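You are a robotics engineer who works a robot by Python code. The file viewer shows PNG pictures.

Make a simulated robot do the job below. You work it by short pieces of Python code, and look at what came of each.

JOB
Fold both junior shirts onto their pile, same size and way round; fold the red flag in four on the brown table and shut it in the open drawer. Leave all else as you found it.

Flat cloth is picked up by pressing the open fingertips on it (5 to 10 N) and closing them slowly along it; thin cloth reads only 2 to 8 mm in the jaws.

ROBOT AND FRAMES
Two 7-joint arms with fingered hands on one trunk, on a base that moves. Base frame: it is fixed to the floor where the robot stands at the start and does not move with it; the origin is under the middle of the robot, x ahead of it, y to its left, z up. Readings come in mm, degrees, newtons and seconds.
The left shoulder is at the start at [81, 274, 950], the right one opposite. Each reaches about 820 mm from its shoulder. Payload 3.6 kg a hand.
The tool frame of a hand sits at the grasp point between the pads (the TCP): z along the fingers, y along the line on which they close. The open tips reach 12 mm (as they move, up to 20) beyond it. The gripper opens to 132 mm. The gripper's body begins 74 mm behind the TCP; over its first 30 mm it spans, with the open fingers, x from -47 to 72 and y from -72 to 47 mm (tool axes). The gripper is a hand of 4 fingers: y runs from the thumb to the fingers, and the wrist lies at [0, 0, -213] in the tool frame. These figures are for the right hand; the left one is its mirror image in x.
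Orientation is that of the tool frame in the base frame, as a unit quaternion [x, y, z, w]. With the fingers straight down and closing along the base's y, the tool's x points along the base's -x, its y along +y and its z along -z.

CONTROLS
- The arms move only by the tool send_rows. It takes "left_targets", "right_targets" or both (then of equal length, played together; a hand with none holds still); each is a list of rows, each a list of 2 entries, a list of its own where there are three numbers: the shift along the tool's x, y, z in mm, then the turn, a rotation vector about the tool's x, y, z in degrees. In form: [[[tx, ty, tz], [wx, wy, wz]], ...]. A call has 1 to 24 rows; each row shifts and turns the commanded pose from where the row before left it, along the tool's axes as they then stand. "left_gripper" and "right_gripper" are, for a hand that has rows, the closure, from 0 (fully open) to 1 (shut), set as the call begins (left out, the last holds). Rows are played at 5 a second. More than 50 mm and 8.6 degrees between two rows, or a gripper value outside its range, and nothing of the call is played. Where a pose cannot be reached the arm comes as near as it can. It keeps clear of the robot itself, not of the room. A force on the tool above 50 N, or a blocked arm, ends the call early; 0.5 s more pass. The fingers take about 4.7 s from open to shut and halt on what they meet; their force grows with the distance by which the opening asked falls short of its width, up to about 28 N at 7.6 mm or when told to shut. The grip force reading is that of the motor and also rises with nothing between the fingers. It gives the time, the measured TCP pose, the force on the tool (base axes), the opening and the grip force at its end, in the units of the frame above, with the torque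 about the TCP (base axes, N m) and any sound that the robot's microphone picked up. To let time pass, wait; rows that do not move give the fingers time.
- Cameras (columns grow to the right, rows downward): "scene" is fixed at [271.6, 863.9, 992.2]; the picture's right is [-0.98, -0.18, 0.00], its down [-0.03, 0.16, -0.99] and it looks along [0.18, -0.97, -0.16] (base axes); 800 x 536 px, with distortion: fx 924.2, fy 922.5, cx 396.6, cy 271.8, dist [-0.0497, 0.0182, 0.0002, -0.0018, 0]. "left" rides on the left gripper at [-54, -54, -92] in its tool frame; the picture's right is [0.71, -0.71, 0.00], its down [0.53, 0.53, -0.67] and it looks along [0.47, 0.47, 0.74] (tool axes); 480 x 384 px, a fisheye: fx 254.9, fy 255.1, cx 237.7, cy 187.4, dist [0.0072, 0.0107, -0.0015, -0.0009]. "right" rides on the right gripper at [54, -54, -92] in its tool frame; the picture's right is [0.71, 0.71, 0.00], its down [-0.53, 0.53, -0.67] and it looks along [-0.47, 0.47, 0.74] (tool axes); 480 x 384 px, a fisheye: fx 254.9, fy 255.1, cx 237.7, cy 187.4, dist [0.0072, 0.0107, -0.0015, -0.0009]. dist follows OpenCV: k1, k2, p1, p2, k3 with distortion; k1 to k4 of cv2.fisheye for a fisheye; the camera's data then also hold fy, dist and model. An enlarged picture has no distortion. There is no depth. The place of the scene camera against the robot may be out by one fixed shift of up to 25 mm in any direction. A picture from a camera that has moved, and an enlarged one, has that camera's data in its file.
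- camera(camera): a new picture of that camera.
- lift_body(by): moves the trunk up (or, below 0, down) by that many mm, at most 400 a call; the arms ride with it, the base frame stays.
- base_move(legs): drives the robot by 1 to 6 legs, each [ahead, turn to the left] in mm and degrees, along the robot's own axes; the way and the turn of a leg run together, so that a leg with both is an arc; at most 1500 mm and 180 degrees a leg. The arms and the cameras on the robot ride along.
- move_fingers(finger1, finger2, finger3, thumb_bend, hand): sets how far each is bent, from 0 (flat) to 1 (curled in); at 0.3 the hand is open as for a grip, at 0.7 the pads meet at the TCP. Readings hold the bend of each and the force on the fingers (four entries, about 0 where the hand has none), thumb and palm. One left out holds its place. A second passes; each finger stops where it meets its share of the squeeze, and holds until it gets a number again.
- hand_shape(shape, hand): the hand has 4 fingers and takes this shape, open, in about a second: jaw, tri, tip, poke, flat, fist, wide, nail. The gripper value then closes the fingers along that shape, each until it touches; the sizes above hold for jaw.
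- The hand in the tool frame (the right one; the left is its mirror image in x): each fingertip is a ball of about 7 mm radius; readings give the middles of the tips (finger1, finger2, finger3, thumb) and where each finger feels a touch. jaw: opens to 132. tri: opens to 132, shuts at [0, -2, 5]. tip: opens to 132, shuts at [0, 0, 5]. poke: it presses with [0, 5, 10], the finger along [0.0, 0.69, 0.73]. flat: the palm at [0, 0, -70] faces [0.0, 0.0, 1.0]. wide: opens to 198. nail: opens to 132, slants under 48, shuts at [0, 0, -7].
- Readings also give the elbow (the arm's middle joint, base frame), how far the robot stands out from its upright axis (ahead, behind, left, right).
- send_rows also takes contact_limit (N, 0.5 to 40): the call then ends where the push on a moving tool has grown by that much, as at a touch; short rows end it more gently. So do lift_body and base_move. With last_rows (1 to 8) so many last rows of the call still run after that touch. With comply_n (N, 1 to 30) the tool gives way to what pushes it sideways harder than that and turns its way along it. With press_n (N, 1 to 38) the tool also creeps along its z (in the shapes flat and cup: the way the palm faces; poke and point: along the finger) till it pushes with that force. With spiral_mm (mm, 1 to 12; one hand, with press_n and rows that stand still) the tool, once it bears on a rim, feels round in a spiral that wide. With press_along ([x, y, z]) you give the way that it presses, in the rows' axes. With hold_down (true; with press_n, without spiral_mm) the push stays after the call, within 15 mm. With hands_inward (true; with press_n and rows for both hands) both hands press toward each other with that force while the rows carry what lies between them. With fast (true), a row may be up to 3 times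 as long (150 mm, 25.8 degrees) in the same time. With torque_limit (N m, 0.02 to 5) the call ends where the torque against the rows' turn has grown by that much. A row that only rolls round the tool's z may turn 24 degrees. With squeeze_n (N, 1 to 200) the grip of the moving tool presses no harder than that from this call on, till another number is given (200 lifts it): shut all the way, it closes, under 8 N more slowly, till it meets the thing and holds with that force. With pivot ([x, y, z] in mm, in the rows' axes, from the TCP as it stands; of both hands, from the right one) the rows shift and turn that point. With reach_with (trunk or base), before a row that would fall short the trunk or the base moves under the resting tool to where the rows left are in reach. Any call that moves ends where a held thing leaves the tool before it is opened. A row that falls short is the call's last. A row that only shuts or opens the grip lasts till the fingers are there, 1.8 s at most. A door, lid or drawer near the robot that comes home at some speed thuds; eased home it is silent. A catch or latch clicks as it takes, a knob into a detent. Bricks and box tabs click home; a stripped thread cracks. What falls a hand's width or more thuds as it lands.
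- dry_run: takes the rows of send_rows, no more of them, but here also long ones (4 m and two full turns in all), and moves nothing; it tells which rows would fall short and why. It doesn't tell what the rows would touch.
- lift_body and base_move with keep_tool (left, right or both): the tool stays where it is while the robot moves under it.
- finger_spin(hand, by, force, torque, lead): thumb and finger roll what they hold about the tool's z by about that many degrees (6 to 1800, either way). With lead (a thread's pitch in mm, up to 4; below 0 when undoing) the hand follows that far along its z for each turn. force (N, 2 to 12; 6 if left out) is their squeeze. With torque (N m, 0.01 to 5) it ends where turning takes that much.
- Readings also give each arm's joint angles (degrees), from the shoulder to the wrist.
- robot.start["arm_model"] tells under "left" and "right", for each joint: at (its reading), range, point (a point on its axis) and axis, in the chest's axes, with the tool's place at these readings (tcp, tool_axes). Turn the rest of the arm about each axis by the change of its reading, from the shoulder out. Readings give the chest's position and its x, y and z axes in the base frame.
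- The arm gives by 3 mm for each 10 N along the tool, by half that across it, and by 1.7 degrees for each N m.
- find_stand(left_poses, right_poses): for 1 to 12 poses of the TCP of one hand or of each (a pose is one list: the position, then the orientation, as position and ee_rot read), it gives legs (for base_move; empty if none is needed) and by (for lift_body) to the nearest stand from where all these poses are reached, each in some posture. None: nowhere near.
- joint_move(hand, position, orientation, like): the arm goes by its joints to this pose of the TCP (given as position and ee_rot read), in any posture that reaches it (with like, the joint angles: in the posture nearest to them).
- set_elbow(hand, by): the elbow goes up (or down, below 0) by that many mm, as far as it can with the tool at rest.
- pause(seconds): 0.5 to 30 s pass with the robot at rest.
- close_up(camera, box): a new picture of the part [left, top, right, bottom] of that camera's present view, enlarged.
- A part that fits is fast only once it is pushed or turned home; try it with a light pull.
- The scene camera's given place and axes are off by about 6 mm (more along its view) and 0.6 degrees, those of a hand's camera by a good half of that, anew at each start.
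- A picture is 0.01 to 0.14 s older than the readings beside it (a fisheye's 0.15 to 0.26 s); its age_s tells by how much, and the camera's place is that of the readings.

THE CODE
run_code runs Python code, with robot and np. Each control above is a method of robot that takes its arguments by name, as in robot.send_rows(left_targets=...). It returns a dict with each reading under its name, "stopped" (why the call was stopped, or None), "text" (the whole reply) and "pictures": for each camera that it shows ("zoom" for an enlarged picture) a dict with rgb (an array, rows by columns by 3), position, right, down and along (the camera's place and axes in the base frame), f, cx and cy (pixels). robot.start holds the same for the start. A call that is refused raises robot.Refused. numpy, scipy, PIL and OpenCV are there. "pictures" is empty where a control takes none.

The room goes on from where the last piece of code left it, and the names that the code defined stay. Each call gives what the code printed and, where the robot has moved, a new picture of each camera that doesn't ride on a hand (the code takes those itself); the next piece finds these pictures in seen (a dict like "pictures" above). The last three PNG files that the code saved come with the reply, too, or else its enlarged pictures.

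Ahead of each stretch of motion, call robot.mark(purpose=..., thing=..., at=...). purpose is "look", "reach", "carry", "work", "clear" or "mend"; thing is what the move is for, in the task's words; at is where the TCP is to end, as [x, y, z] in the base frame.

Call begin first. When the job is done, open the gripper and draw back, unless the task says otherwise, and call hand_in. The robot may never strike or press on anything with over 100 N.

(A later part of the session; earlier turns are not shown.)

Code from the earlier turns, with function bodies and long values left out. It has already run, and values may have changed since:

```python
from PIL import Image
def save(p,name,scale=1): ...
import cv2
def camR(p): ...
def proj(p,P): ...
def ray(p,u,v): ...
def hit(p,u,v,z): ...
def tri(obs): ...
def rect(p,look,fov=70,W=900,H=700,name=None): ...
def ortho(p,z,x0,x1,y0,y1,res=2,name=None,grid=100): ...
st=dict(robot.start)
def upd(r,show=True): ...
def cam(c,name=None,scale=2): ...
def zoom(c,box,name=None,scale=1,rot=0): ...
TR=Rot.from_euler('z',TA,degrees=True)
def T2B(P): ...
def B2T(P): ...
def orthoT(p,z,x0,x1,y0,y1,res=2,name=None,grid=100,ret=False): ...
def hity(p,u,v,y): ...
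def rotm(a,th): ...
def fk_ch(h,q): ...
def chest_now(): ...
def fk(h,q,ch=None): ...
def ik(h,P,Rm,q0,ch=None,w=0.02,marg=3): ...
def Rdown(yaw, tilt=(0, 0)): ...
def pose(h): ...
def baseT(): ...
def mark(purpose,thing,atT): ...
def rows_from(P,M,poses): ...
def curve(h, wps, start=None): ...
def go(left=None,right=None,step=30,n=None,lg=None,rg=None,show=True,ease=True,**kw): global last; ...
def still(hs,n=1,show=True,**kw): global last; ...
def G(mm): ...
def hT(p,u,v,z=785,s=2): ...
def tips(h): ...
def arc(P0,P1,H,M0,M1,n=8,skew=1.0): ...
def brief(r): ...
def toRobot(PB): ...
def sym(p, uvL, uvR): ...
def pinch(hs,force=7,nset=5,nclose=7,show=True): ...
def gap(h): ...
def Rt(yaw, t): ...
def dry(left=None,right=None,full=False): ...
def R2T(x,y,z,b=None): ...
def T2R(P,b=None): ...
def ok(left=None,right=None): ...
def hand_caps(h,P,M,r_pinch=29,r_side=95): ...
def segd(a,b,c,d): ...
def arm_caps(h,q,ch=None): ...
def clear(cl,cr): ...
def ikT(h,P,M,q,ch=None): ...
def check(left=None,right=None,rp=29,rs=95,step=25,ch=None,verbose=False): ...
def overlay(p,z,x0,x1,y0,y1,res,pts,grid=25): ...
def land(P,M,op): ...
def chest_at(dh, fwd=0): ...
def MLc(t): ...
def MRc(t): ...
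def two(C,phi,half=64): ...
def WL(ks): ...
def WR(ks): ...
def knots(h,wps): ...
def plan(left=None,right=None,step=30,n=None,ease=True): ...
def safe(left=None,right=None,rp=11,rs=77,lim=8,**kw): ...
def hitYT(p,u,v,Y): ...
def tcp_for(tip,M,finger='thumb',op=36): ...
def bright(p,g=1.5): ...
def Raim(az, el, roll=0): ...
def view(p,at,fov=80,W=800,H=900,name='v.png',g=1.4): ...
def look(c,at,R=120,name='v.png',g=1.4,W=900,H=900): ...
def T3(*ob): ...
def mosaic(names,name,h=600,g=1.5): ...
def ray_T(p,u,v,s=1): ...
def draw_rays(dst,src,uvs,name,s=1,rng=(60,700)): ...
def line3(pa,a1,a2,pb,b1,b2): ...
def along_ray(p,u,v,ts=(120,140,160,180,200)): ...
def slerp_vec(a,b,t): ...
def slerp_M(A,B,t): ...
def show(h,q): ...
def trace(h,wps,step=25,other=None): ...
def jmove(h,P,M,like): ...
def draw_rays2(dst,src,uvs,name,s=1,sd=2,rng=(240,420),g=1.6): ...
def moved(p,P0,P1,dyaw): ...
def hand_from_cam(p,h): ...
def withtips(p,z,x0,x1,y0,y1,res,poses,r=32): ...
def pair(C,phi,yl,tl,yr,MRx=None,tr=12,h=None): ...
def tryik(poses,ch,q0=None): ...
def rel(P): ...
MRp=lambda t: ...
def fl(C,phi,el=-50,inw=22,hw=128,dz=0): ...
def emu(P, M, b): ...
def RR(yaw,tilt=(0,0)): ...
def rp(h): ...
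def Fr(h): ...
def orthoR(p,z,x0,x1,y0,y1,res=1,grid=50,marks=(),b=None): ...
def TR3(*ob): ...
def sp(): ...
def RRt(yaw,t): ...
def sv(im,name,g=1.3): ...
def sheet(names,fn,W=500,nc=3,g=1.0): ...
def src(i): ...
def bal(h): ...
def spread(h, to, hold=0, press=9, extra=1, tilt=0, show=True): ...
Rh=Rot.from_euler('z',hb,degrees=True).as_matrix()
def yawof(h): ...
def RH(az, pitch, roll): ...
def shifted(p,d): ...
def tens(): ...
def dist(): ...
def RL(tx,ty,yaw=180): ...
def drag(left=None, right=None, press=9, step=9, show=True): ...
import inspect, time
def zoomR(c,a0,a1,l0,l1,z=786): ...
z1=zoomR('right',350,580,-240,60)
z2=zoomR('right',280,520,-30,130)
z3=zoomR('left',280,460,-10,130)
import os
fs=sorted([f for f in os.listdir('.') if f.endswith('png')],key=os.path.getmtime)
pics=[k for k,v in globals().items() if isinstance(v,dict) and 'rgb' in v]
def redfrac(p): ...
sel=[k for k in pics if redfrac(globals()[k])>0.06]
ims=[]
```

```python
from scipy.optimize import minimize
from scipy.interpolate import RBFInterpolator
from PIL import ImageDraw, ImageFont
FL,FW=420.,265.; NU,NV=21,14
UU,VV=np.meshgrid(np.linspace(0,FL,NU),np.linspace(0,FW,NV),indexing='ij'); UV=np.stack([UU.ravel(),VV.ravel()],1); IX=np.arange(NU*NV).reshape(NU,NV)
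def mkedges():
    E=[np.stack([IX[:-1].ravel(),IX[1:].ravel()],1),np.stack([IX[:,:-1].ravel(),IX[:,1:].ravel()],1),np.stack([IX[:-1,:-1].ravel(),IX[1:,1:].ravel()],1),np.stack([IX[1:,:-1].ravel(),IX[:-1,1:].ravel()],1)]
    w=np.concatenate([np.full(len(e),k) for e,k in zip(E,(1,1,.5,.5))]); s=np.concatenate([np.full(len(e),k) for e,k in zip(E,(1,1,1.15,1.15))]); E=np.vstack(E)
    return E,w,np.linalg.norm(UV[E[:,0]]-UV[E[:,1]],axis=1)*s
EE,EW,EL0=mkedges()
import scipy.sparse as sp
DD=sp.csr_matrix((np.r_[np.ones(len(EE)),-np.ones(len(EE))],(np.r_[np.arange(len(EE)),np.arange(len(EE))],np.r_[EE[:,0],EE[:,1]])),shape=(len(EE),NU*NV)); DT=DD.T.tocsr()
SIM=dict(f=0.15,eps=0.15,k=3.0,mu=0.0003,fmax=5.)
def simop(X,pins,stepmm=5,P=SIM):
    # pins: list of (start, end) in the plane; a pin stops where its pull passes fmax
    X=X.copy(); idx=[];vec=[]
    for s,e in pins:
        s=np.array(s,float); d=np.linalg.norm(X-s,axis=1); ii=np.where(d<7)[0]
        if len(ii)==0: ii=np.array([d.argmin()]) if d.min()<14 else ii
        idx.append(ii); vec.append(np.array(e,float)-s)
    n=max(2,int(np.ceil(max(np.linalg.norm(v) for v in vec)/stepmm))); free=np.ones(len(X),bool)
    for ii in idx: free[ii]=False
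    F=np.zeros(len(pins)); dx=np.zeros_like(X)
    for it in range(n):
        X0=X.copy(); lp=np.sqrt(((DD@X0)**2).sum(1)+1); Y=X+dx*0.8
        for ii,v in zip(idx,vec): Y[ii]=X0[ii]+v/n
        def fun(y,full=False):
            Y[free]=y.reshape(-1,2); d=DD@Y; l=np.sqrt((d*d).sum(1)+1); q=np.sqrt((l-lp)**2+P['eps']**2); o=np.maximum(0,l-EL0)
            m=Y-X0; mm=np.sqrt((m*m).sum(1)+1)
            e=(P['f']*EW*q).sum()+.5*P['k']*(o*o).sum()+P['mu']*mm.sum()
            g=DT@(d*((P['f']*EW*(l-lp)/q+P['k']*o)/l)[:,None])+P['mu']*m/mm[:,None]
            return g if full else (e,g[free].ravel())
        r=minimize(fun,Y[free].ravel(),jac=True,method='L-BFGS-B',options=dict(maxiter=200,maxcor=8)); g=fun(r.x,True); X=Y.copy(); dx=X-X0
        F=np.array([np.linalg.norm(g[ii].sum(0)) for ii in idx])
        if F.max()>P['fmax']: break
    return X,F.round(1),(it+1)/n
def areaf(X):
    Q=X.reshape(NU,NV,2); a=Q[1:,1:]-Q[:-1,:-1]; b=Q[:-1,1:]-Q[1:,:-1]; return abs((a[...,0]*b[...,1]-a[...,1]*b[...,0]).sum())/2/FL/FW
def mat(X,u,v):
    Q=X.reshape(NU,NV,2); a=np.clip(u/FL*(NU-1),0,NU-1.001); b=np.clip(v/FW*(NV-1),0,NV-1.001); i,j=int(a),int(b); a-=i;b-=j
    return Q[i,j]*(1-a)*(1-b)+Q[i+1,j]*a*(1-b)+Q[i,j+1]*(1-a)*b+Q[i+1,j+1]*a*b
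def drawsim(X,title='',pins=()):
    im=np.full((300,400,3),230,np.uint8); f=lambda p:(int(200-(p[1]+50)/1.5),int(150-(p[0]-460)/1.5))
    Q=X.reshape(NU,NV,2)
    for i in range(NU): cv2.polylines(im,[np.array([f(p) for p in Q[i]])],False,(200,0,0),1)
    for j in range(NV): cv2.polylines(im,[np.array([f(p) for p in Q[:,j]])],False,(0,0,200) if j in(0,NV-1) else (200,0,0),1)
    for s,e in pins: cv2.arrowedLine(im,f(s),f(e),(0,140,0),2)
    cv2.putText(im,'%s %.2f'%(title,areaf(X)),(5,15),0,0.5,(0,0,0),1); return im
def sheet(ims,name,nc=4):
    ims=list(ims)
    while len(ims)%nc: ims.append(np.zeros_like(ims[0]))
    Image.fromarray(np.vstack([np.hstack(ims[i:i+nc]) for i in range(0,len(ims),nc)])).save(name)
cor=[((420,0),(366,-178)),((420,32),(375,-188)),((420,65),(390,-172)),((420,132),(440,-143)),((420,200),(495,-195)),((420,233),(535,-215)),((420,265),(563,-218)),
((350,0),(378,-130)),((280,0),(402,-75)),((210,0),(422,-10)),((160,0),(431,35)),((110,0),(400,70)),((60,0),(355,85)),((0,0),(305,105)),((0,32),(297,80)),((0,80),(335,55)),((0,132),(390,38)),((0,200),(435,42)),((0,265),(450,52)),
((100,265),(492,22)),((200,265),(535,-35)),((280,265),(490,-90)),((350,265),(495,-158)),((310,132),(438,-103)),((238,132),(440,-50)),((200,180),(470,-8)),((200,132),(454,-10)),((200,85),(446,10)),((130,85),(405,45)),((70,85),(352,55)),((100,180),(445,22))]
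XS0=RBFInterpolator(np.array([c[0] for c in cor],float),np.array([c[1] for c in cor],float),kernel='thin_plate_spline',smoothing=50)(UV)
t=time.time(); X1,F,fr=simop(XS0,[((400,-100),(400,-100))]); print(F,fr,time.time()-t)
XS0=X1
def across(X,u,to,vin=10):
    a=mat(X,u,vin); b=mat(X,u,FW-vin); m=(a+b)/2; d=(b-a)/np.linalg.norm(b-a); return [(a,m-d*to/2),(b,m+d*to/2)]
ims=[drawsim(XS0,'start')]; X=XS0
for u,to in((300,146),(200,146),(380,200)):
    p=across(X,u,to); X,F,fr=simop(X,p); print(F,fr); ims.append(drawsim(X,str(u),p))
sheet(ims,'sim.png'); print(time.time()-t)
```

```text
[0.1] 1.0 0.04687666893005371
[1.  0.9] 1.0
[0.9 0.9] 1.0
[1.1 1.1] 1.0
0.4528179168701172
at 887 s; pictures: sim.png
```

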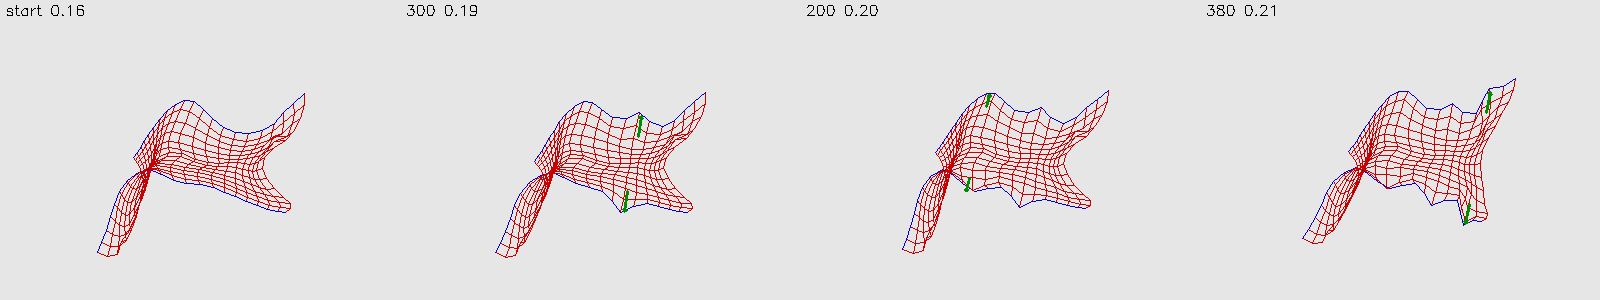

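```python
def frame(X):
    Q=X.reshape(NU,NV,2); c=X.mean(0); eu=(Q[-1]-Q[0]).mean(0); ev=(Q[:,-1]-Q[:,0]).mean(0); eu=eu/np.linalg.norm(eu)+np.array([ev[1],-ev[0]])/np.linalg.norm(ev); eu/=np.linalg.norm(eu)
    return c,eu,np.array([-eu[1],eu[0]])
def ideal(X,pts,tg=None):
    c,eu,ev=frame(X); tg=pts if tg is None else tg
    return [(mat(X,u,v),c+eu*(a-FL/2)+ev*(b-FW/2)) for (u,v),(a,b) in zip(pts,tg)]
def run(seq,P,X=None,name=None):
    X=XS0 if X is None else X; ims=[drawsim(X,'start')]
    for k,(pts,tg) in enumerate(seq):
        p=ideal(X,pts,tg); X,F,fr=simop(X,p,P=P); print(k,F,round(fr,2),round(areaf(X),2)); ims.append(drawsim(X,str(k),p))
    return X,ims
PV=dict(f=0.6,eps=3.,k=3.0,mu=0.0003,fmax=6.); PP=dict(SIM,fmax=6.)
h=FW/2
corners=([(10,10),(10,255),(410,10),(410,255)],[(6,h-96),(6,h+96),(414,h-96),(414,h+96)])
longs=([(114,10),(306,10),(114,255),(306,255)],[(112,6),(308,6),(112,259),(308,259)])
shorts=([(10,h-60),(10,h+60),(410,h-60),(410,h+60)],[(6,h-61),(6,h+61),(414,h-61),(414,h+61)])
shortw=([(10,h-96),(10,h+96),(410,h-96),(410,h+96)],[(6,h-98),(6,h+98),(414,h-98),(414,h+98)])
ims=[]
for P in (PP,PV):
    X,i_=run([corners,longs,shortw,shorts,longs,shortw,longs],P); ims+=i_
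sheet(ims,'sim.png')
```

```text
0 [5.6 6.1 6.4 5.5] 0.97 0.44
1 [4.4 3.7 4.1 3.4] 1.0 0.64
2 [8.2 6.  6.9 5.3] 0.9 0.78
3 [1.4 4.6 4.3 4.1] 1.0 0.8
4 [2.8 2.8 3.4 3.5] 1.0 0.84
5 [7.3 6.4 4.1 6.3] 1.0 0.86
6 [3.2 4.5 4.2 3.4] 1.0 0.87
0 [5.9 7.2 6.8 6.2] 1.0 0.49
1 [4.4 3.6 4.1 3.1] 1.0 0.65
2 [7.1 6.3 5.7 4.7] 0.9 0.76
3 [1.6 4.1 3.9 4.2] 1.0 0.78
4 [2.5 2.8 2.8 3.2] 1.0 0.83
5 [6.2 7.  3.2 5.5] 1.0 0.86
6 [4.  3.7 4.3 3.4] 1.0 0.87
at 887 s; pictures: sim.png
```

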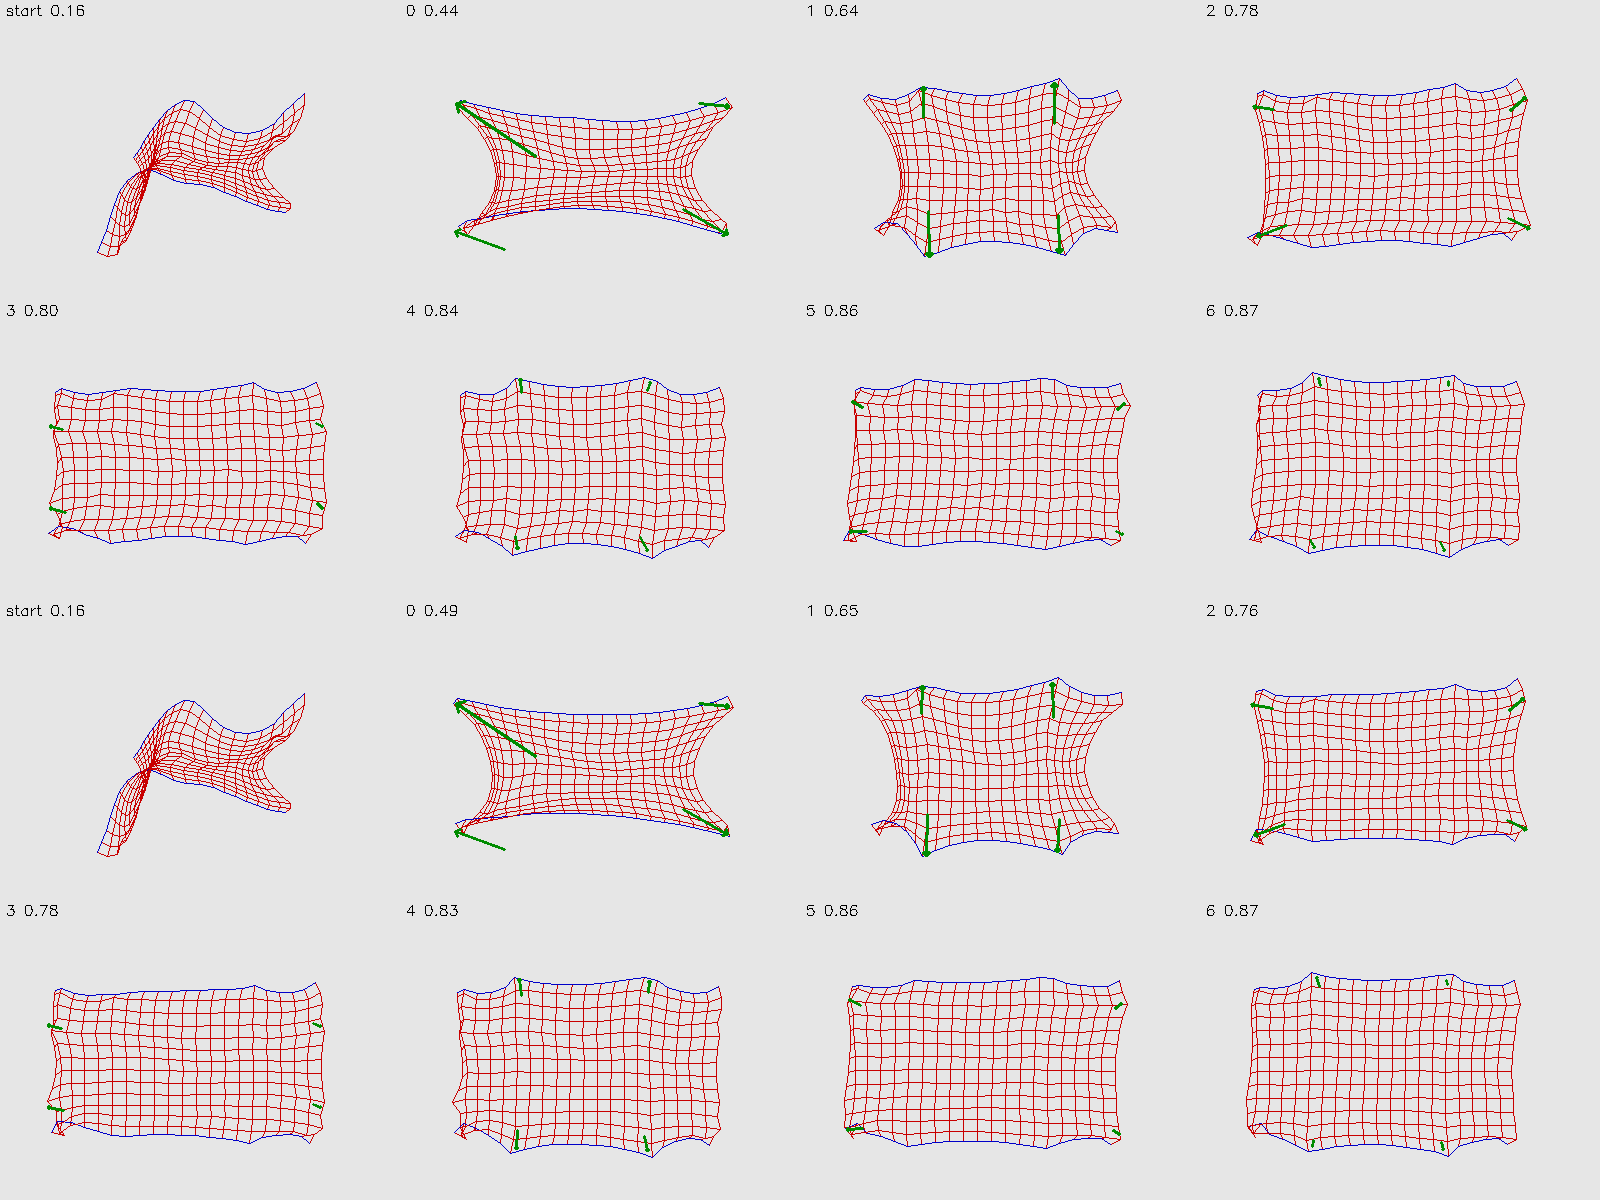

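```python
print([k for k in st if k.startswith('right')])
print(st['right_fingertips'], {k:st[k] for k in st if 'bend' in k})
mark('reach','red flag',R2T(462,-198,810))
r=upd(robot.move_fingers(finger1=0,finger2=0.15,finger3=0,thumb_bend=0.15,hand='right'),False)
print(r['text'][:1500])
```

```text
['right_position', 'right_ee_rot', 'right_force', 'right_ft_torque', 'right_opening', 'right_finger_force', 'right_shape', 'right_bend', 'right_finger forces', 'right_fingertips', 'right_joint angles', 'right_elbow', "right joints allow a turn about the tool's z of", 'right_mean force', 'right_touch', 'right hand out of reach, approached as far as the arm can']
[[95.1, 0.3, -9.7], [-0.3, 29.7, 4.8], [-95.9, -0.1, -9.4], [0.3, -29.3, 5.6]] {'left_bend': [0.11, 0.56, 0.06, 0.56], 'right_bend': [0.06, 0.56, 0.06, 0.56]}
time_s: 888.3
left_position: [222.5, 519.3, 984.1]
left_ee_rot: [0.999, 0.054, 0.002, 0.001]
left_force: [-0.3, -0.4, 0.3]
left_mean force: [-0.29, -0.43, 0.28]
left_ft_torque: [0.07, -0.04, 0.01]
left_opening: 44.9
left_finger_force: 0.1
left_shape: tip
left_bend: [0.11, 0.56, 0.06, 0.56]
left_finger forces: [0.1, 0.0, 0.0, 0.0, 0.1, 0.0]
left_fingertips: [[-90.0, 0.0, -3.6], [-0.2, 29.9, 6.9], [96.0, 0.3, -8.9], [-0.5, -30.5, 4.5]]
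left_joint angles: [91.2, 53.4, -64.7, 112.5, -78.1, 95.8, 99.3]
left_elbow: [-66.2, 506.1, 1163.1]
right_position: [550.5, 510.2, 984.3]
right_ee_rot: [0.952, -0.307, 0.001, 0.001]
right_force: [0.3, -1.0, -0.7]
right_mean force: [0.38, -0.84, -0.7]
right_ft_torque: [0.12, 0.03, 0.0]
right_opening: 111.6
right_finger_force: 0.0
right_shape: fingers
right_bend: [0.0, 0.28, 0.02, 0.32]
right_finger forces: [0.1, 0.0, 0.0, 0.1, 0.1, 0.1]
right_fingertips: [[99.1, 0.5, -12.2], [-0.9, 76.4, 0.9], [-99.0, 0.1, -11.1], [-0.3, -77.3, 1.0]]
right_joint angles: [100.1, 53.7, -79.4, 96.9, -74.4, 88.9, 85.6]
right_elbow: [752.0, 302.0, 1198.0]
trunk travel left (down, up): [-369.0, 306.0]
robot x, y, heading: [273.2, 94.3, 76.2]
stands out: [560.0, 260.0, 490.0, 480.0]
chest position: [274.9, 103.3, 1091.9]
chest axes: [[0.2378, 0.9699, -0.0532], [-0.9712, 0.2381, 0.0], [0.0127, 0.0516, 0.9986]]
stops so far: 2, the hardest at 73 N
at 888 s; pictures: scene
```

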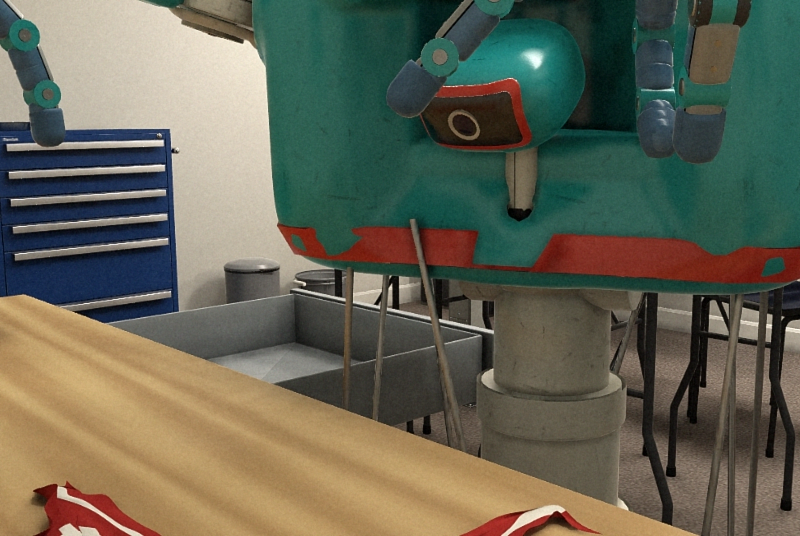

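```python
r=robot.camera(camera='right'); print([k for k in r][:40]); print(r.get('right_fingertips'),r.get('right_bend'),r.get('time_s'))
```

```text
['stopped', 'text', 'taken', 'pictures']
None None None
(left=None, right=None, rp=29, rs=95, step=25, ch=None, verbose=False)
at 888 s; pictures: none, as the robot has not moved
```

```python
def pairpose(pthumb,pfinger,z):
    t=np.array(pthumb,float); f=np.array(pfinger,float); c=(t+f)/2; d=f-t
    return (R2T(c[0],c[1],z),RR(np.degrees(np.arctan2(d[1],d[0])))),round(float(np.linalg.norm(d)),1)
def tipsR(h):
    P,M=pose(h); return np.array([T2R(P+M@np.array(t)) for t in st[h+'_fingertips']]).round(1)
def tipmarks(im,x1,y1,res,hs=('left','right'),pts=()):
    im=im.copy()
    for h in hs:
        for k,X_ in enumerate(tipsR(h)): cv2.circle(im,(int((y1-X_[1])/res),int((x1-X_[0])/res)),int(7/res),[(255,255,0),(0,255,0),(255,255,0),(0,0,255)][k],1)
    for X_ in pts: cv2.drawMarker(im,(int((y1-X_[1])/res),int((x1-X_[0])/res)),(0,255,0),cv2.MARKER_TILTED_CROSS,10,1)
    return im
Lp,dl=pairpose((454,40),(305,77),835); Rp,dr=pairpose((548,-211),(377,-176),835); print(dl,dr)
mark('reach','red flag',Lp[0])
r=upd(robot.move_fingers(finger1=0,finger2=0.26,finger3=0,thumb_bend=0.26,hand='left'),False)
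print(st['right_fingertips'],st['right_bend'])
safe(left=[Lp],right=[Rp],rp=87,rs=99,step=22)
print(st['left_fingertips'],st['left_bend']); print(tipsR('left'),tipsR('right'))
pl=cam('left'); pr=cam('right')
sv(tipmarks(orthoR(pl,786,260,520,-60,160,res=0.35,grid=20),520,160,.35),'a.png',1.1); sv(tipmarks(orthoR(pr,786,330,610,-280,-80,res=0.35,grid=20),610,-80,.35),'b.png',1.1)
```

```text
153.5 174.5
[[99.1, 0.5, -12.2], [-0.2, 87.7, -2.3], [-99.0, 0.1, -11.1], [-0.3, -87.9, -3.8]] [0.0, 0.15, 0.02, 0.12]
n 6 hands (116.3, 'sideA', 'sideB', 3) arms (177.3, 'fore', 'wrist', 5) ik err 0.0 q end {'left': [82, 33, -77, 108, -97, 85, 77], 'right': [86, 53, -87, 101, -89, 75, 77]}
[5 rows] every row is in reach
t=892.0 stop=None baseT=[-192.8  647.9   23.6] chestz=1093.9
 left: T=[130.9 853.6 834.2] z_ax=[-0.  0. -1.] y_ax=[-0.99 -0.17  0.  ] F=[-0.3  0.1  0.4] open=113.4 ff=0.1 q=[82, 33, -78, 108, -97, 85, 77]
 right: T=[308.4 655.7 835.6] z_ax=[-0.  0. -1.] y_ax=[-0.98 -0.21  0.  ] F=[-0.5 -1.  -0.4] open=117.7 ff=0.1 q=[85, 53, -86, 101, -89, 75, 77]
  >> stops so far: 2, the hardest at 73 N
[[-101.2, -0.5, -14.7], [-0.6, 75.6, 3.7], [98.1, 0.1, -11.4], [-0.6, -77.0, 3.0]] [0.0, 0.27, 0.0, 0.29]
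[[403.8 157.  849.2]
 [305.8  77.6 830.7]
 [355.5 -36.3 845.3]
 [454.   41.1 831. ]] [[ 442.3 -290.5  847.5]
 [ 376.6 -175.8  838.1]
 [ 482.2  -96.5  847. ]
 [ 548.7 -210.7  839.2]]
at 892 s; pictures: scene, a.png, b.png
```

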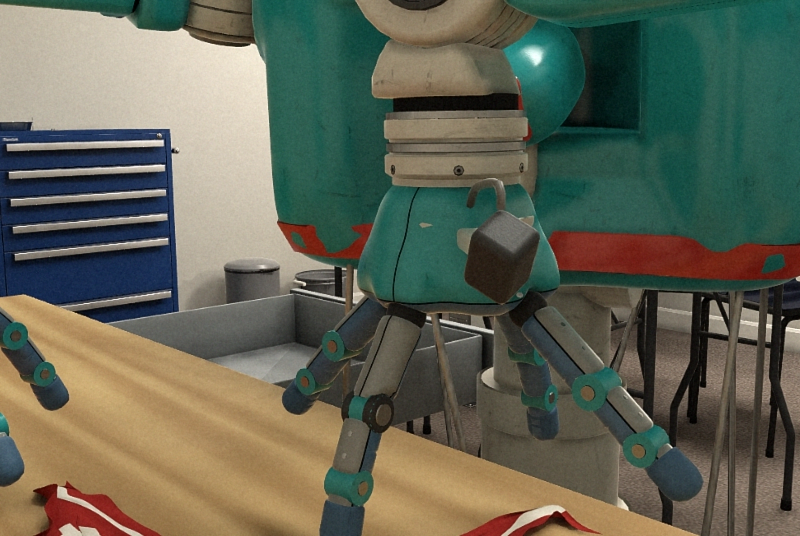

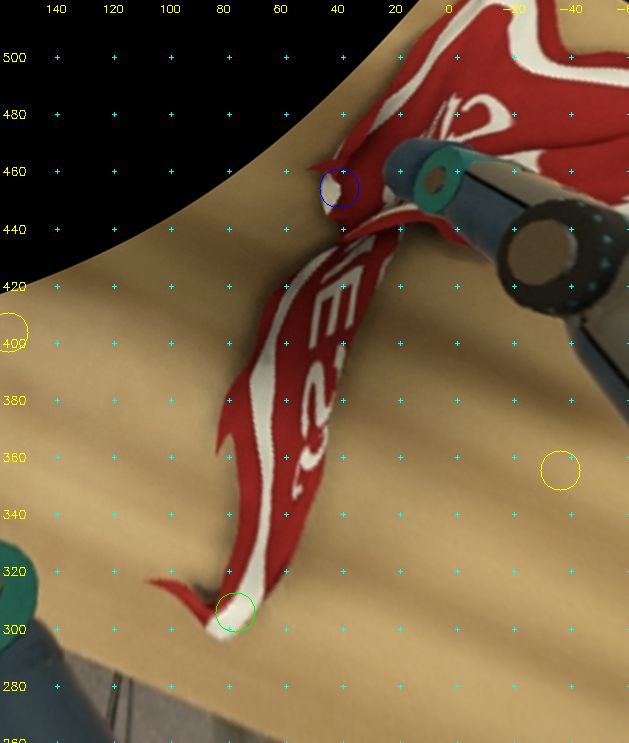

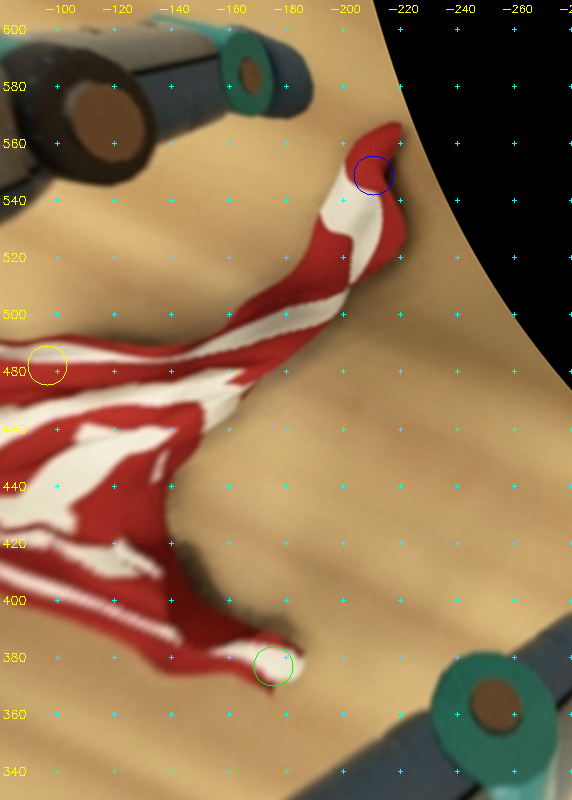

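```python
Lp,dl=pairpose((455,39),(307,75),799); Rp,dr=pairpose((548,-208),(377,-172),795)
mark('reach','red flag',Lp[0])
go(left=[Lp],right=[Rp],step=12,show=False)
still(('left','right'),6,press_n=9,show=False)
def rep():
    print(last['stopped'],'d',dist(),'tens',tens())
    for h in('left','right'): print(' ',h,rp(h),'yaw',yawof(h),'F',Fr(h),'tq',(np.array(st[h+'_ft_torque'])@TR.as_matrix()@Rh).round(2),st[h+'_finger forces'],st[h+'_bend'],tipsR(h).tolist())
rep()
pl=cam('left'); pr=cam('right')
sv(tipmarks(orthoR(pl,786,260,520,-60,160,res=0.35,grid=20),520,160,.35),'a.png',1.1); sv(tipmarks(orthoR(pr,786,330,610,-280,-80,res=0.35,grid=20),610,-80,.35),'b.png',1.1)
```

```text
None d 258.9 tens (-1.1, -0.9)
  left [382.1  56.  790.4] yaw 166.3 F [-0.1  0.9  9.8] tq [-0.04 -0.04  0.03] [0.0, 0.1, 0.0, 0.0, 0.0, 0.0] [0.0, 0.25, 0.0, 0.29] [[406.6, 154.2, 804.6], [305.9, 74.1, 787.8], [358.7, -39.2, 802.3], [457.4, 37.2, 787.9]]
  right [ 464.  -189.6  784.4] yaw 168.0 F [ 1.6 -0.6  8.8] tq [0.12 0.09 0.  ] [0.0, 0.0, 0.0, 0.1, 0.8, 0.0] [0.0, 0.12, 0.02, 0.0] [[443.0, -286.4, 796.7], [375.2, -171.6, 790.1], [484.4, -92.7, 795.4], [550.1, -207.5, 788.4]]
at 896 s; pictures: scene, a.png, b.png
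```

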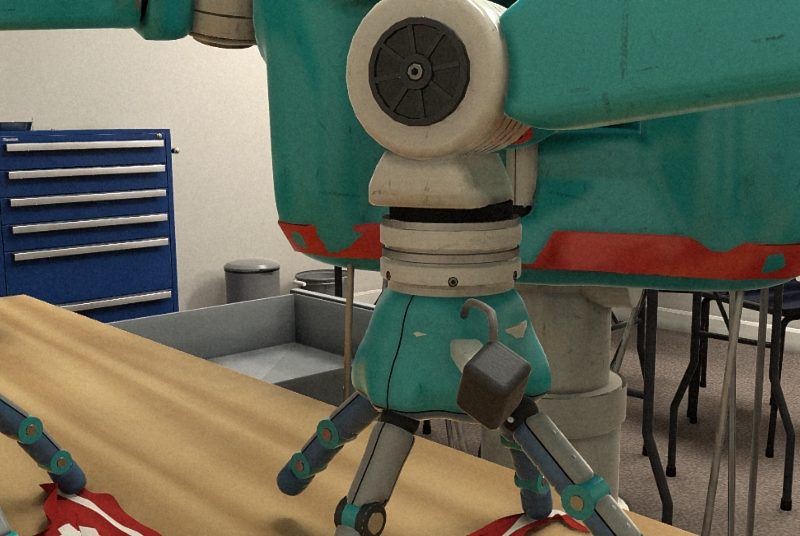

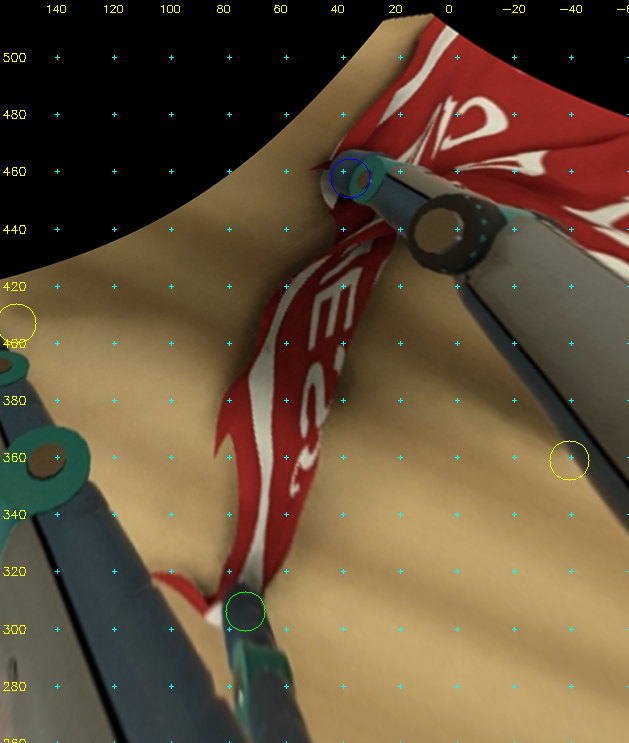

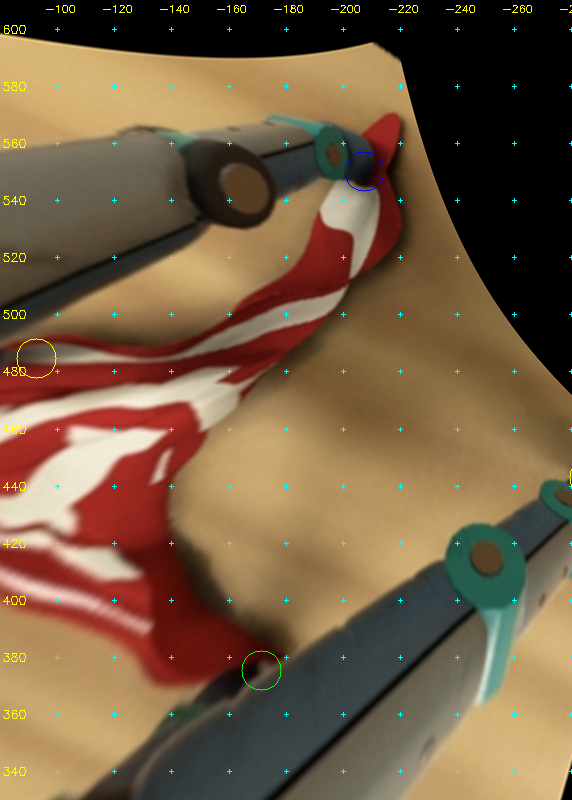

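```python
def both(name='a.png',a0=200,a1=720,l0=-330,l1=300,res=0.7,z=785,pts=()):
    global pl,pr
    pl=cam('left'); pr=cam('right')
    A=tipmarks(orthoR(pl,z,a0,a1,l0,l1,res=res,grid=50),a1,l1,res,pts=pts); B=tipmarks(orthoR(pr,z,a0,a1,l0,l1,res=res,grid=50),a1,l1,res,pts=pts)
    sv(np.hstack([A,B]),name,1.1)
mark('mend','red flag',R2T(527,113,790))
last=drag(left=[(470,90,157)],right=[(402,-180,157)],press=9,step=8); rep(); both()
```

```text
n 4 hands (74.0, 'sideA', 'sideB', 2) arms (168.3, 'fore', 'wrist', 0) ik err 0.0 q end {'left': [79, 33, -80, 87, -98, 80, 48], 'right': [79, 52, -89, 112, -99, 71, 101]}
None [469.8  89.7 789.8] [ 402.5 -180.   782.2] d 278.1 [-2.2 -0.8  7.2] [ 2.  -0.9 10. ] tension (1.1, -0.1) [0.0, 0.0, 0.0, 0.0, 0.0, 0.0] [0.0, 0.0, 0.0, 0.0, 0.3, 0.1]
None d 278.1 tens (1.1, -0.1)
  left [469.8  89.7 789.8] yaw 157.1 F [-2.2 -0.8  7.2] tq [-0.09 -0.19 -0.05] [0.0, 0.0, 0.0, 0.0, 0.0, 0.0] [0.0, 0.22, 0.0, 0.28] [[509.5, 182.8, 804.6], [394.8, 121.1, 787.0], [431.4, -0.5, 801.1], [541.1, 59.2, 787.6]]
  right [ 402.5 -180.   782.2] yaw 157.0 F [ 2.  -0.9 10. ] tq [ 0.17  0.11 -0.02] [0.0, 0.0, 0.0, 0.0, 0.3, 0.1] [0.0, 0.1, 0.02, 0.0] [[363.2, -271.1, 793.6], [316.6, -143.9, 789.9], [441.1, -88.9, 794.1], [484.0, -215.0, 788.8]]
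at 899 s; pictures: scene, a.png
```

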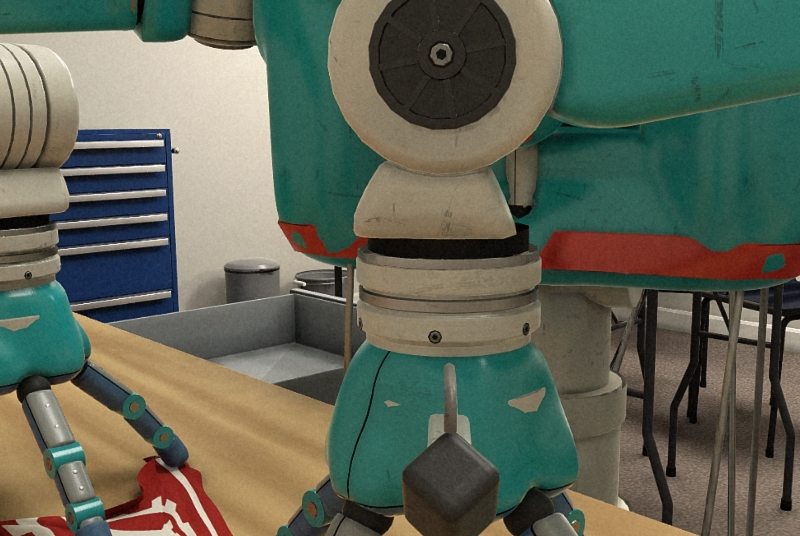

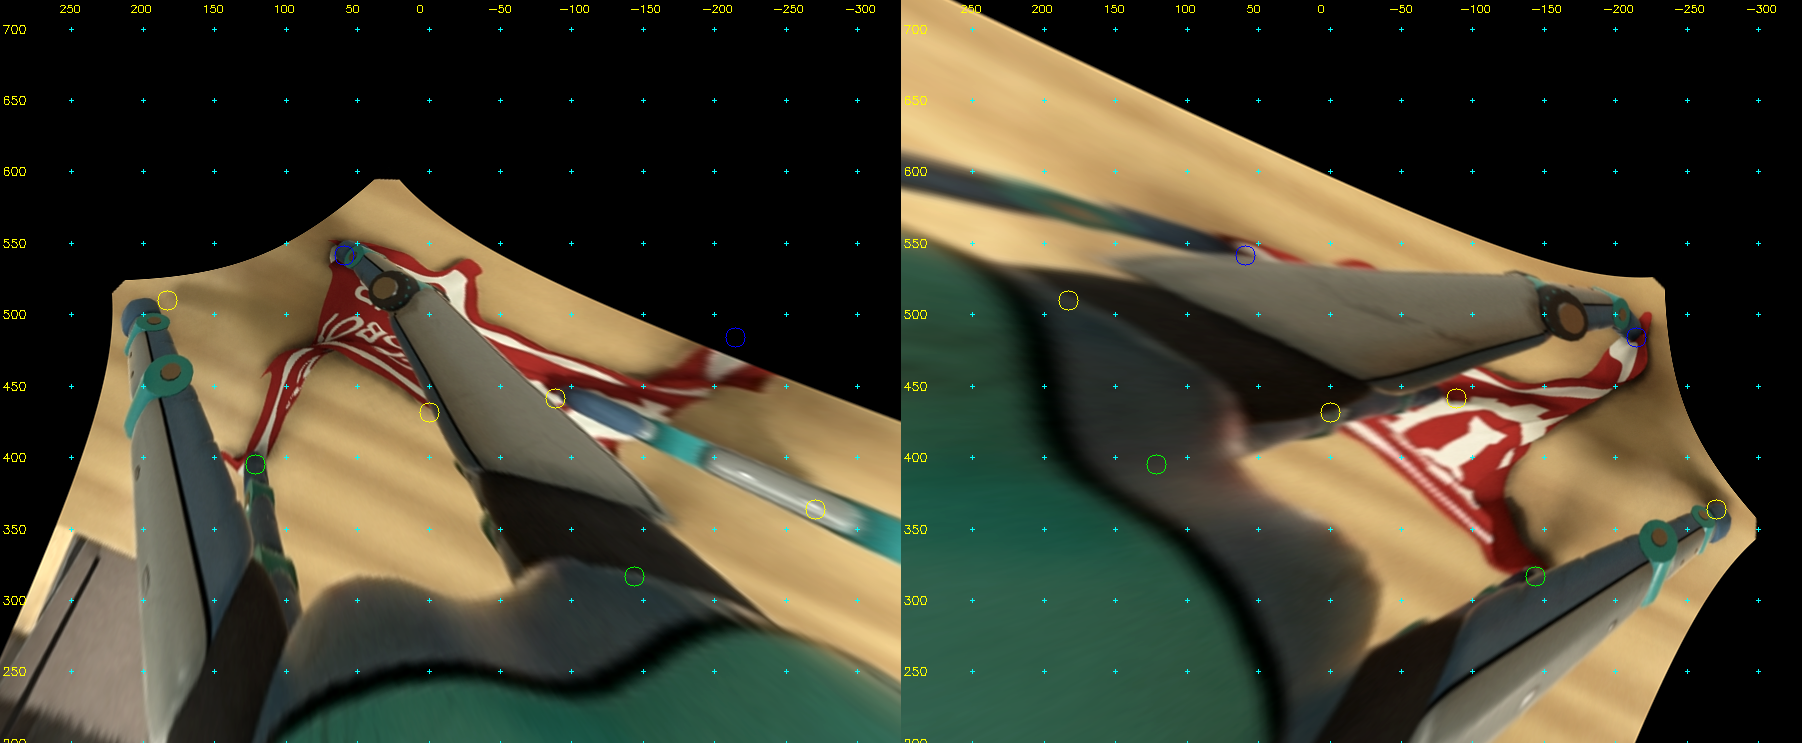

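```python
last=drag(left=[(525,115,150)],right=[(358,-178,150)],press=8,step=8); rep(); both()
```

```text
n 3 hands (88.8, 'sideA', 'sideB', 0) arms (208.2, 'fore', 'wrist', 0) ik err 0.0 q end {'left': [80, 31, -79, 73, -95, 79, 28], 'right': [78, 53, -89, 121, -103, 73, 116]}
None [524.3 113.9 790.2] [ 357.4 -177.1  783.5] d 335.5 [-2.9 -1.4  8.2] [ 2.2 -1.   8.7] tension (2.5, 0.4) [0.1, 0.0, 0.1, 0.1, 0.1, 0.0] [0.1, 0.0, 0.1, 0.1, 0.1, 0.1]
None d 335.5 tens (2.5, 0.4)
  left [524.3 113.9 790.2] yaw 149.8 F [-2.9 -1.4  8.2] tq [-0.13 -0.27 -0.07] [0.1, 0.0, 0.1, 0.1, 0.1, 0.0] [0.0, 0.24, 0.0, 0.28] [[575.6, 201.2, 804.7], [456.0, 153.5, 787.9], [474.7, 29.3, 801.8], [591.1, 74.6, 787.8]]
  right [ 357.4 -177.1  783.5] yaw 149.9 F [ 2.2 -1.   8.7] tq [ 0.2   0.17 -0.04] [0.1, 0.0, 0.1, 0.1, 0.1, 0.1] [0.0, 0.11, 0.02, 0.08] [[307.2, -262.5, 795.7], [278.8, -131.4, 789.0], [406.9, -91.3, 794.6], [429.2, -218.7, 788.9]]
at 905 s; pictures: scene, a.png
```

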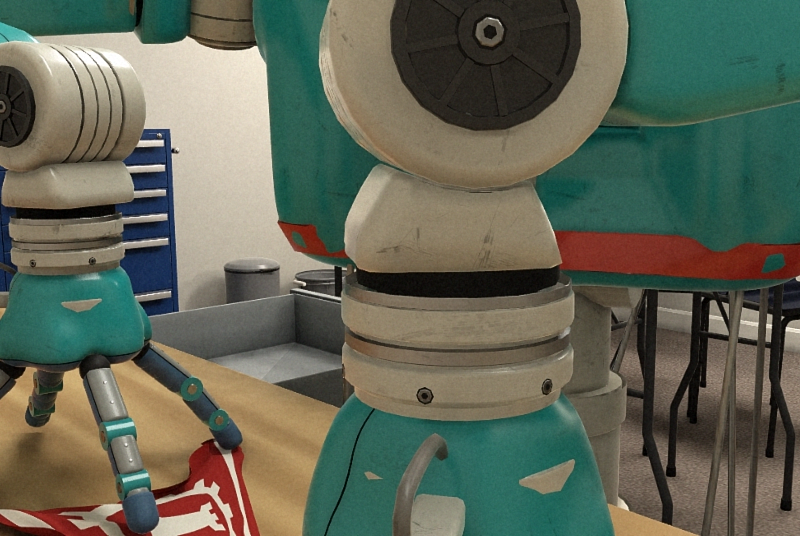

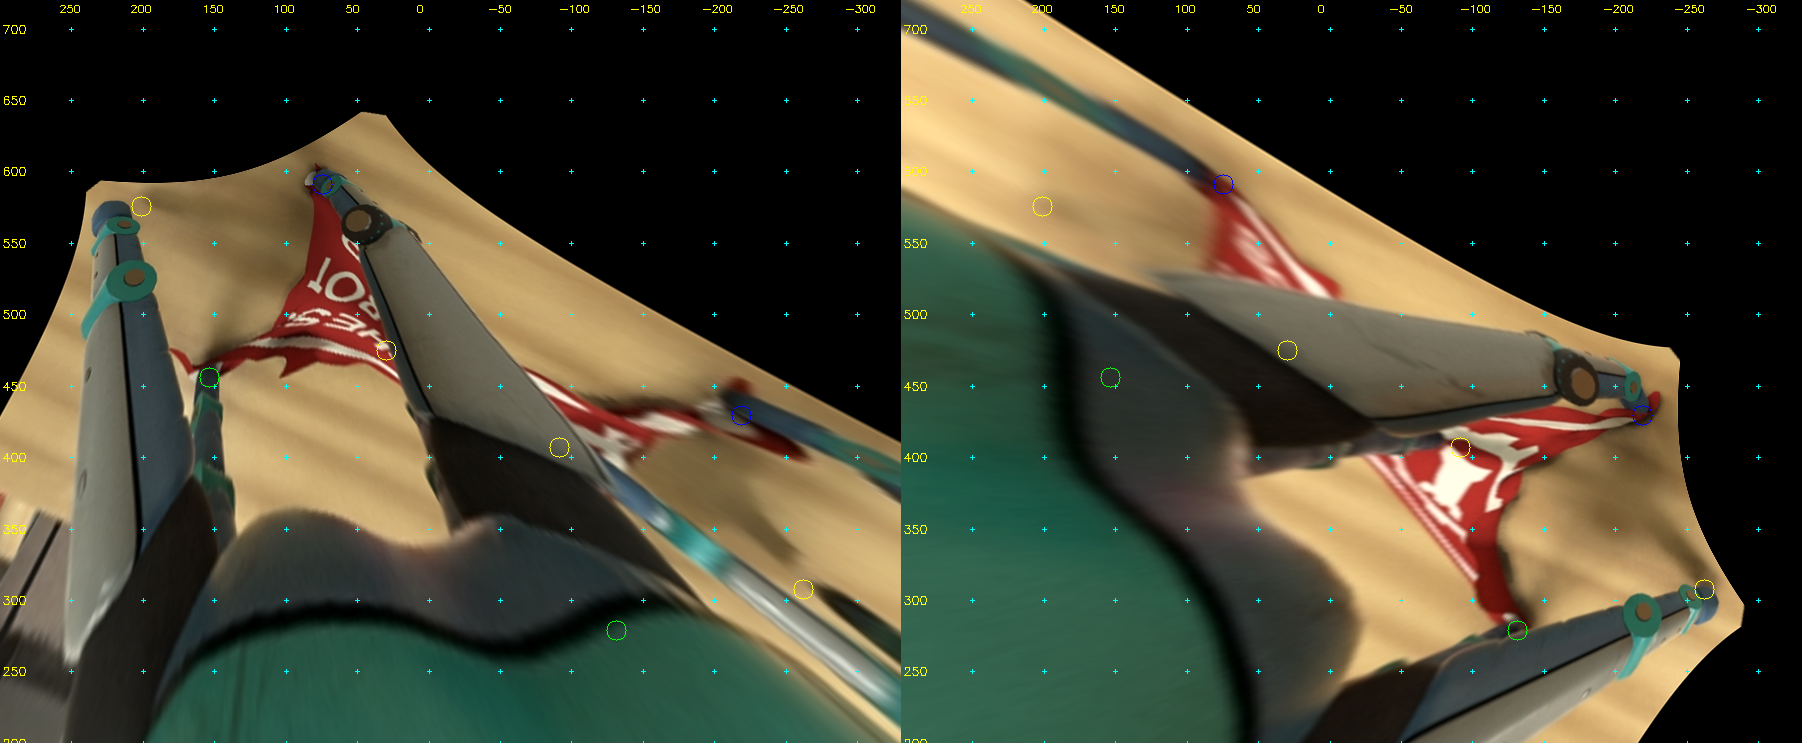

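```python
last=drag(left=[(541,136,149)],right=[(349,-188,149)],press=8,step=5); rep(); both()
```

```text
n 2 hands (147.2, 'sideA', 'sideB', 0) arms (268.2, 'fore', 'wrist', 0) ik err 0.0 q end {'left': [79, 32, -79, 70, -95, 79, 22], 'right': [77, 56, -89, 124, -104, 73, 117]}
None [541.5 135.4 790.5] [ 349.6 -187.2  783.5] d 375.4 [-2.7 -2.6  7.8] [1.6 2.  7.4] tension (3.5, 2.7) [0.1, 0.0, 0.1, 0.1, 0.0, 0.0] [0.0, 0.1, 0.1, 0.0, 0.0, 0.0]
None d 375.4 tens (3.5, 2.7)
  left [541.5 135.4 790.5] yaw 148.9 F [-2.7 -2.6  7.8] tq [-0.22 -0.36 -0.15] [0.1, 0.0, 0.1, 0.1, 0.0, 0.0] [0.0, 0.25, 0.0, 0.27] [[594.3, 221.8, 804.9], [474.8, 175.6, 787.6], [490.8, 51.5, 802.2], [609.4, 94.3, 788.2]]
  right [ 349.6 -187.2  783.5] yaw 149.1 F [1.6 2.  7.4] tq [ 0.1  -0.08 -0.1 ] [0.0, 0.1, 0.1, 0.0, 0.0, 0.0] [0.0, 0.11, 0.02, 0.07] [[298.3, -272.0, 795.7], [271.3, -140.3, 789.6], [400.3, -102.1, 794.6], [421.0, -229.8, 788.9]]
at 907 s; pictures: scene, a.png
```

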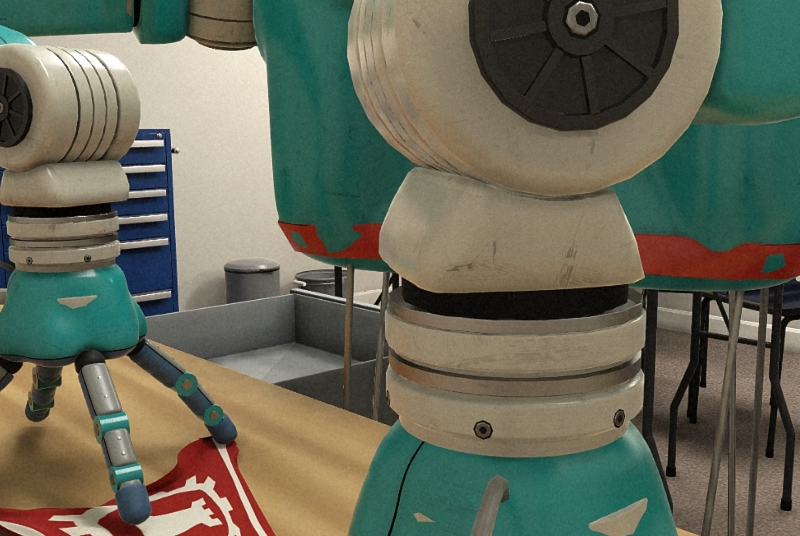

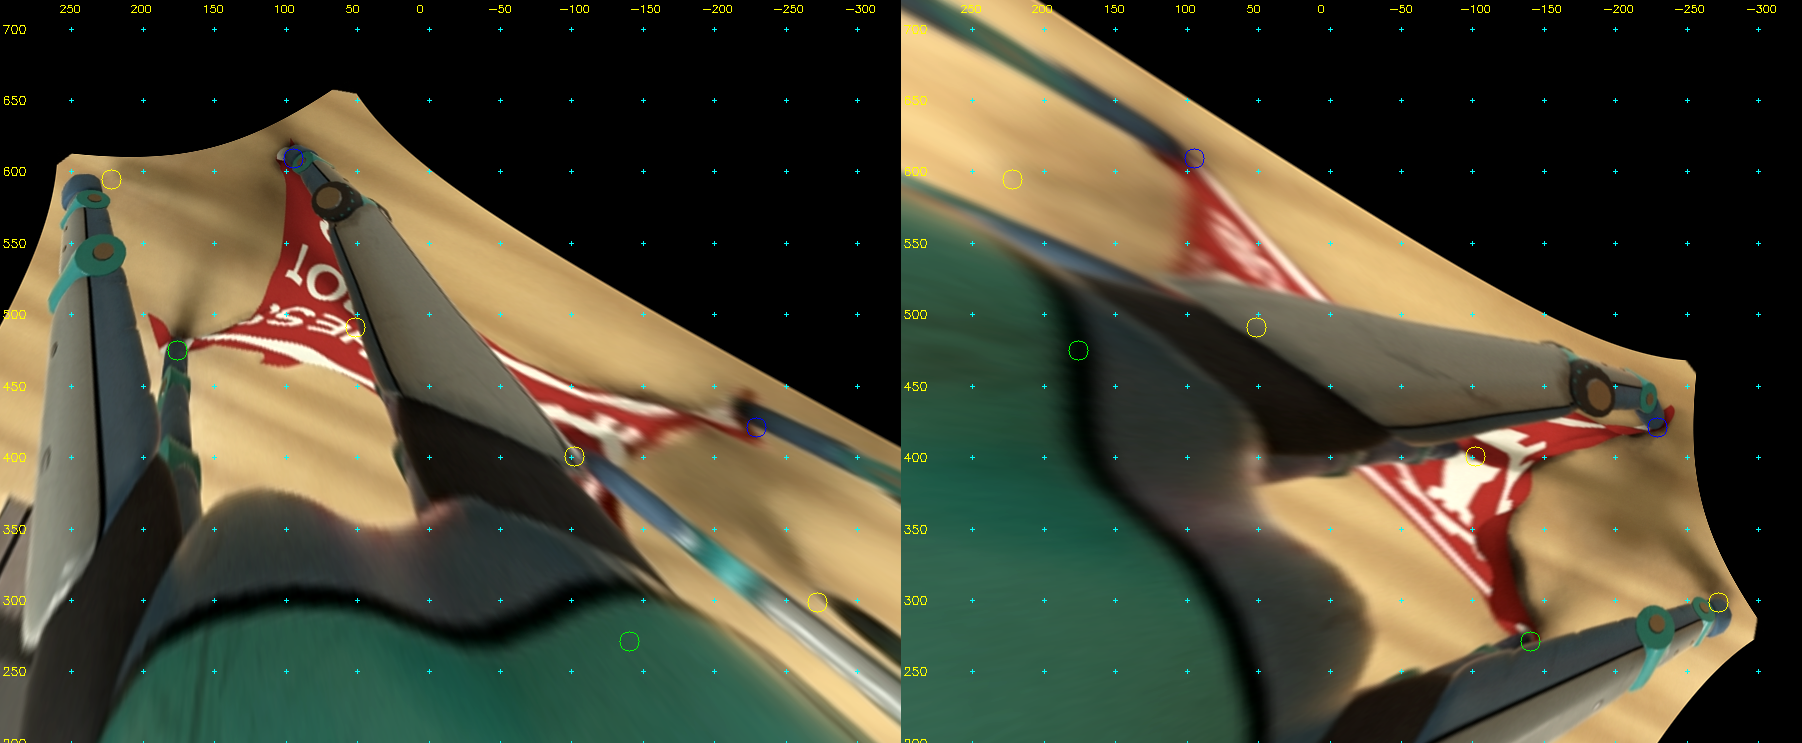

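```python
last=drag(left=[(548,146,149)],right=[(343,-198,149)],press=9,step=4); rep(); both()
```

```text
n 1 hands (191.6, 'sideA', 'sideB', 0) arms (310.4, 'sideA', 'fore', 0) ik err 0.0 q end {'left': [79, 33, -79, 69, -94, 79, 20], 'right': [76, 58, -89, 126, -105, 72, 117]}
None [547.1 145.6 789.9] [ 342.7 -198.4  783. ] d 400.2 [-2.9 -3.7  9.4] [1.2 3.2 9.7] tension (4.5, 3.5) [0.0, 0.1, 0.0, 0.0, 0.0, 0.1] [0.0, 0.2, 0.0, 0.0, 0.3, 0.0]
None d 400.2 tens (4.5, 3.5)
  left [547.1 145.6 789.9] yaw 149.0 F [-2.9 -3.7  9.4] tq [-0.13 -0.2  -0.1 ] [0.0, 0.1, 0.0, 0.0, 0.0, 0.1] [0.0, 0.24, 0.0, 0.27] [[599.5, 232.1, 804.5], [479.3, 185.9, 786.6], [496.5, 61.6, 801.4], [615.1, 104.6, 788.0]]
  right [ 342.7 -198.4  783. ] yaw 149.0 F [1.2 3.2 9.7] tq [ 0.01 -0.24 -0.03] [0.0, 0.2, 0.0, 0.0, 0.3, 0.0] [0.0, 0.11, 0.02, 0.07] [[291.1, -283.0, 795.0], [264.5, -151.2, 789.0], [393.6, -113.5, 794.3], [415.0, -242.3, 789.0]]
at 908 s; pictures: scene, a.png
```

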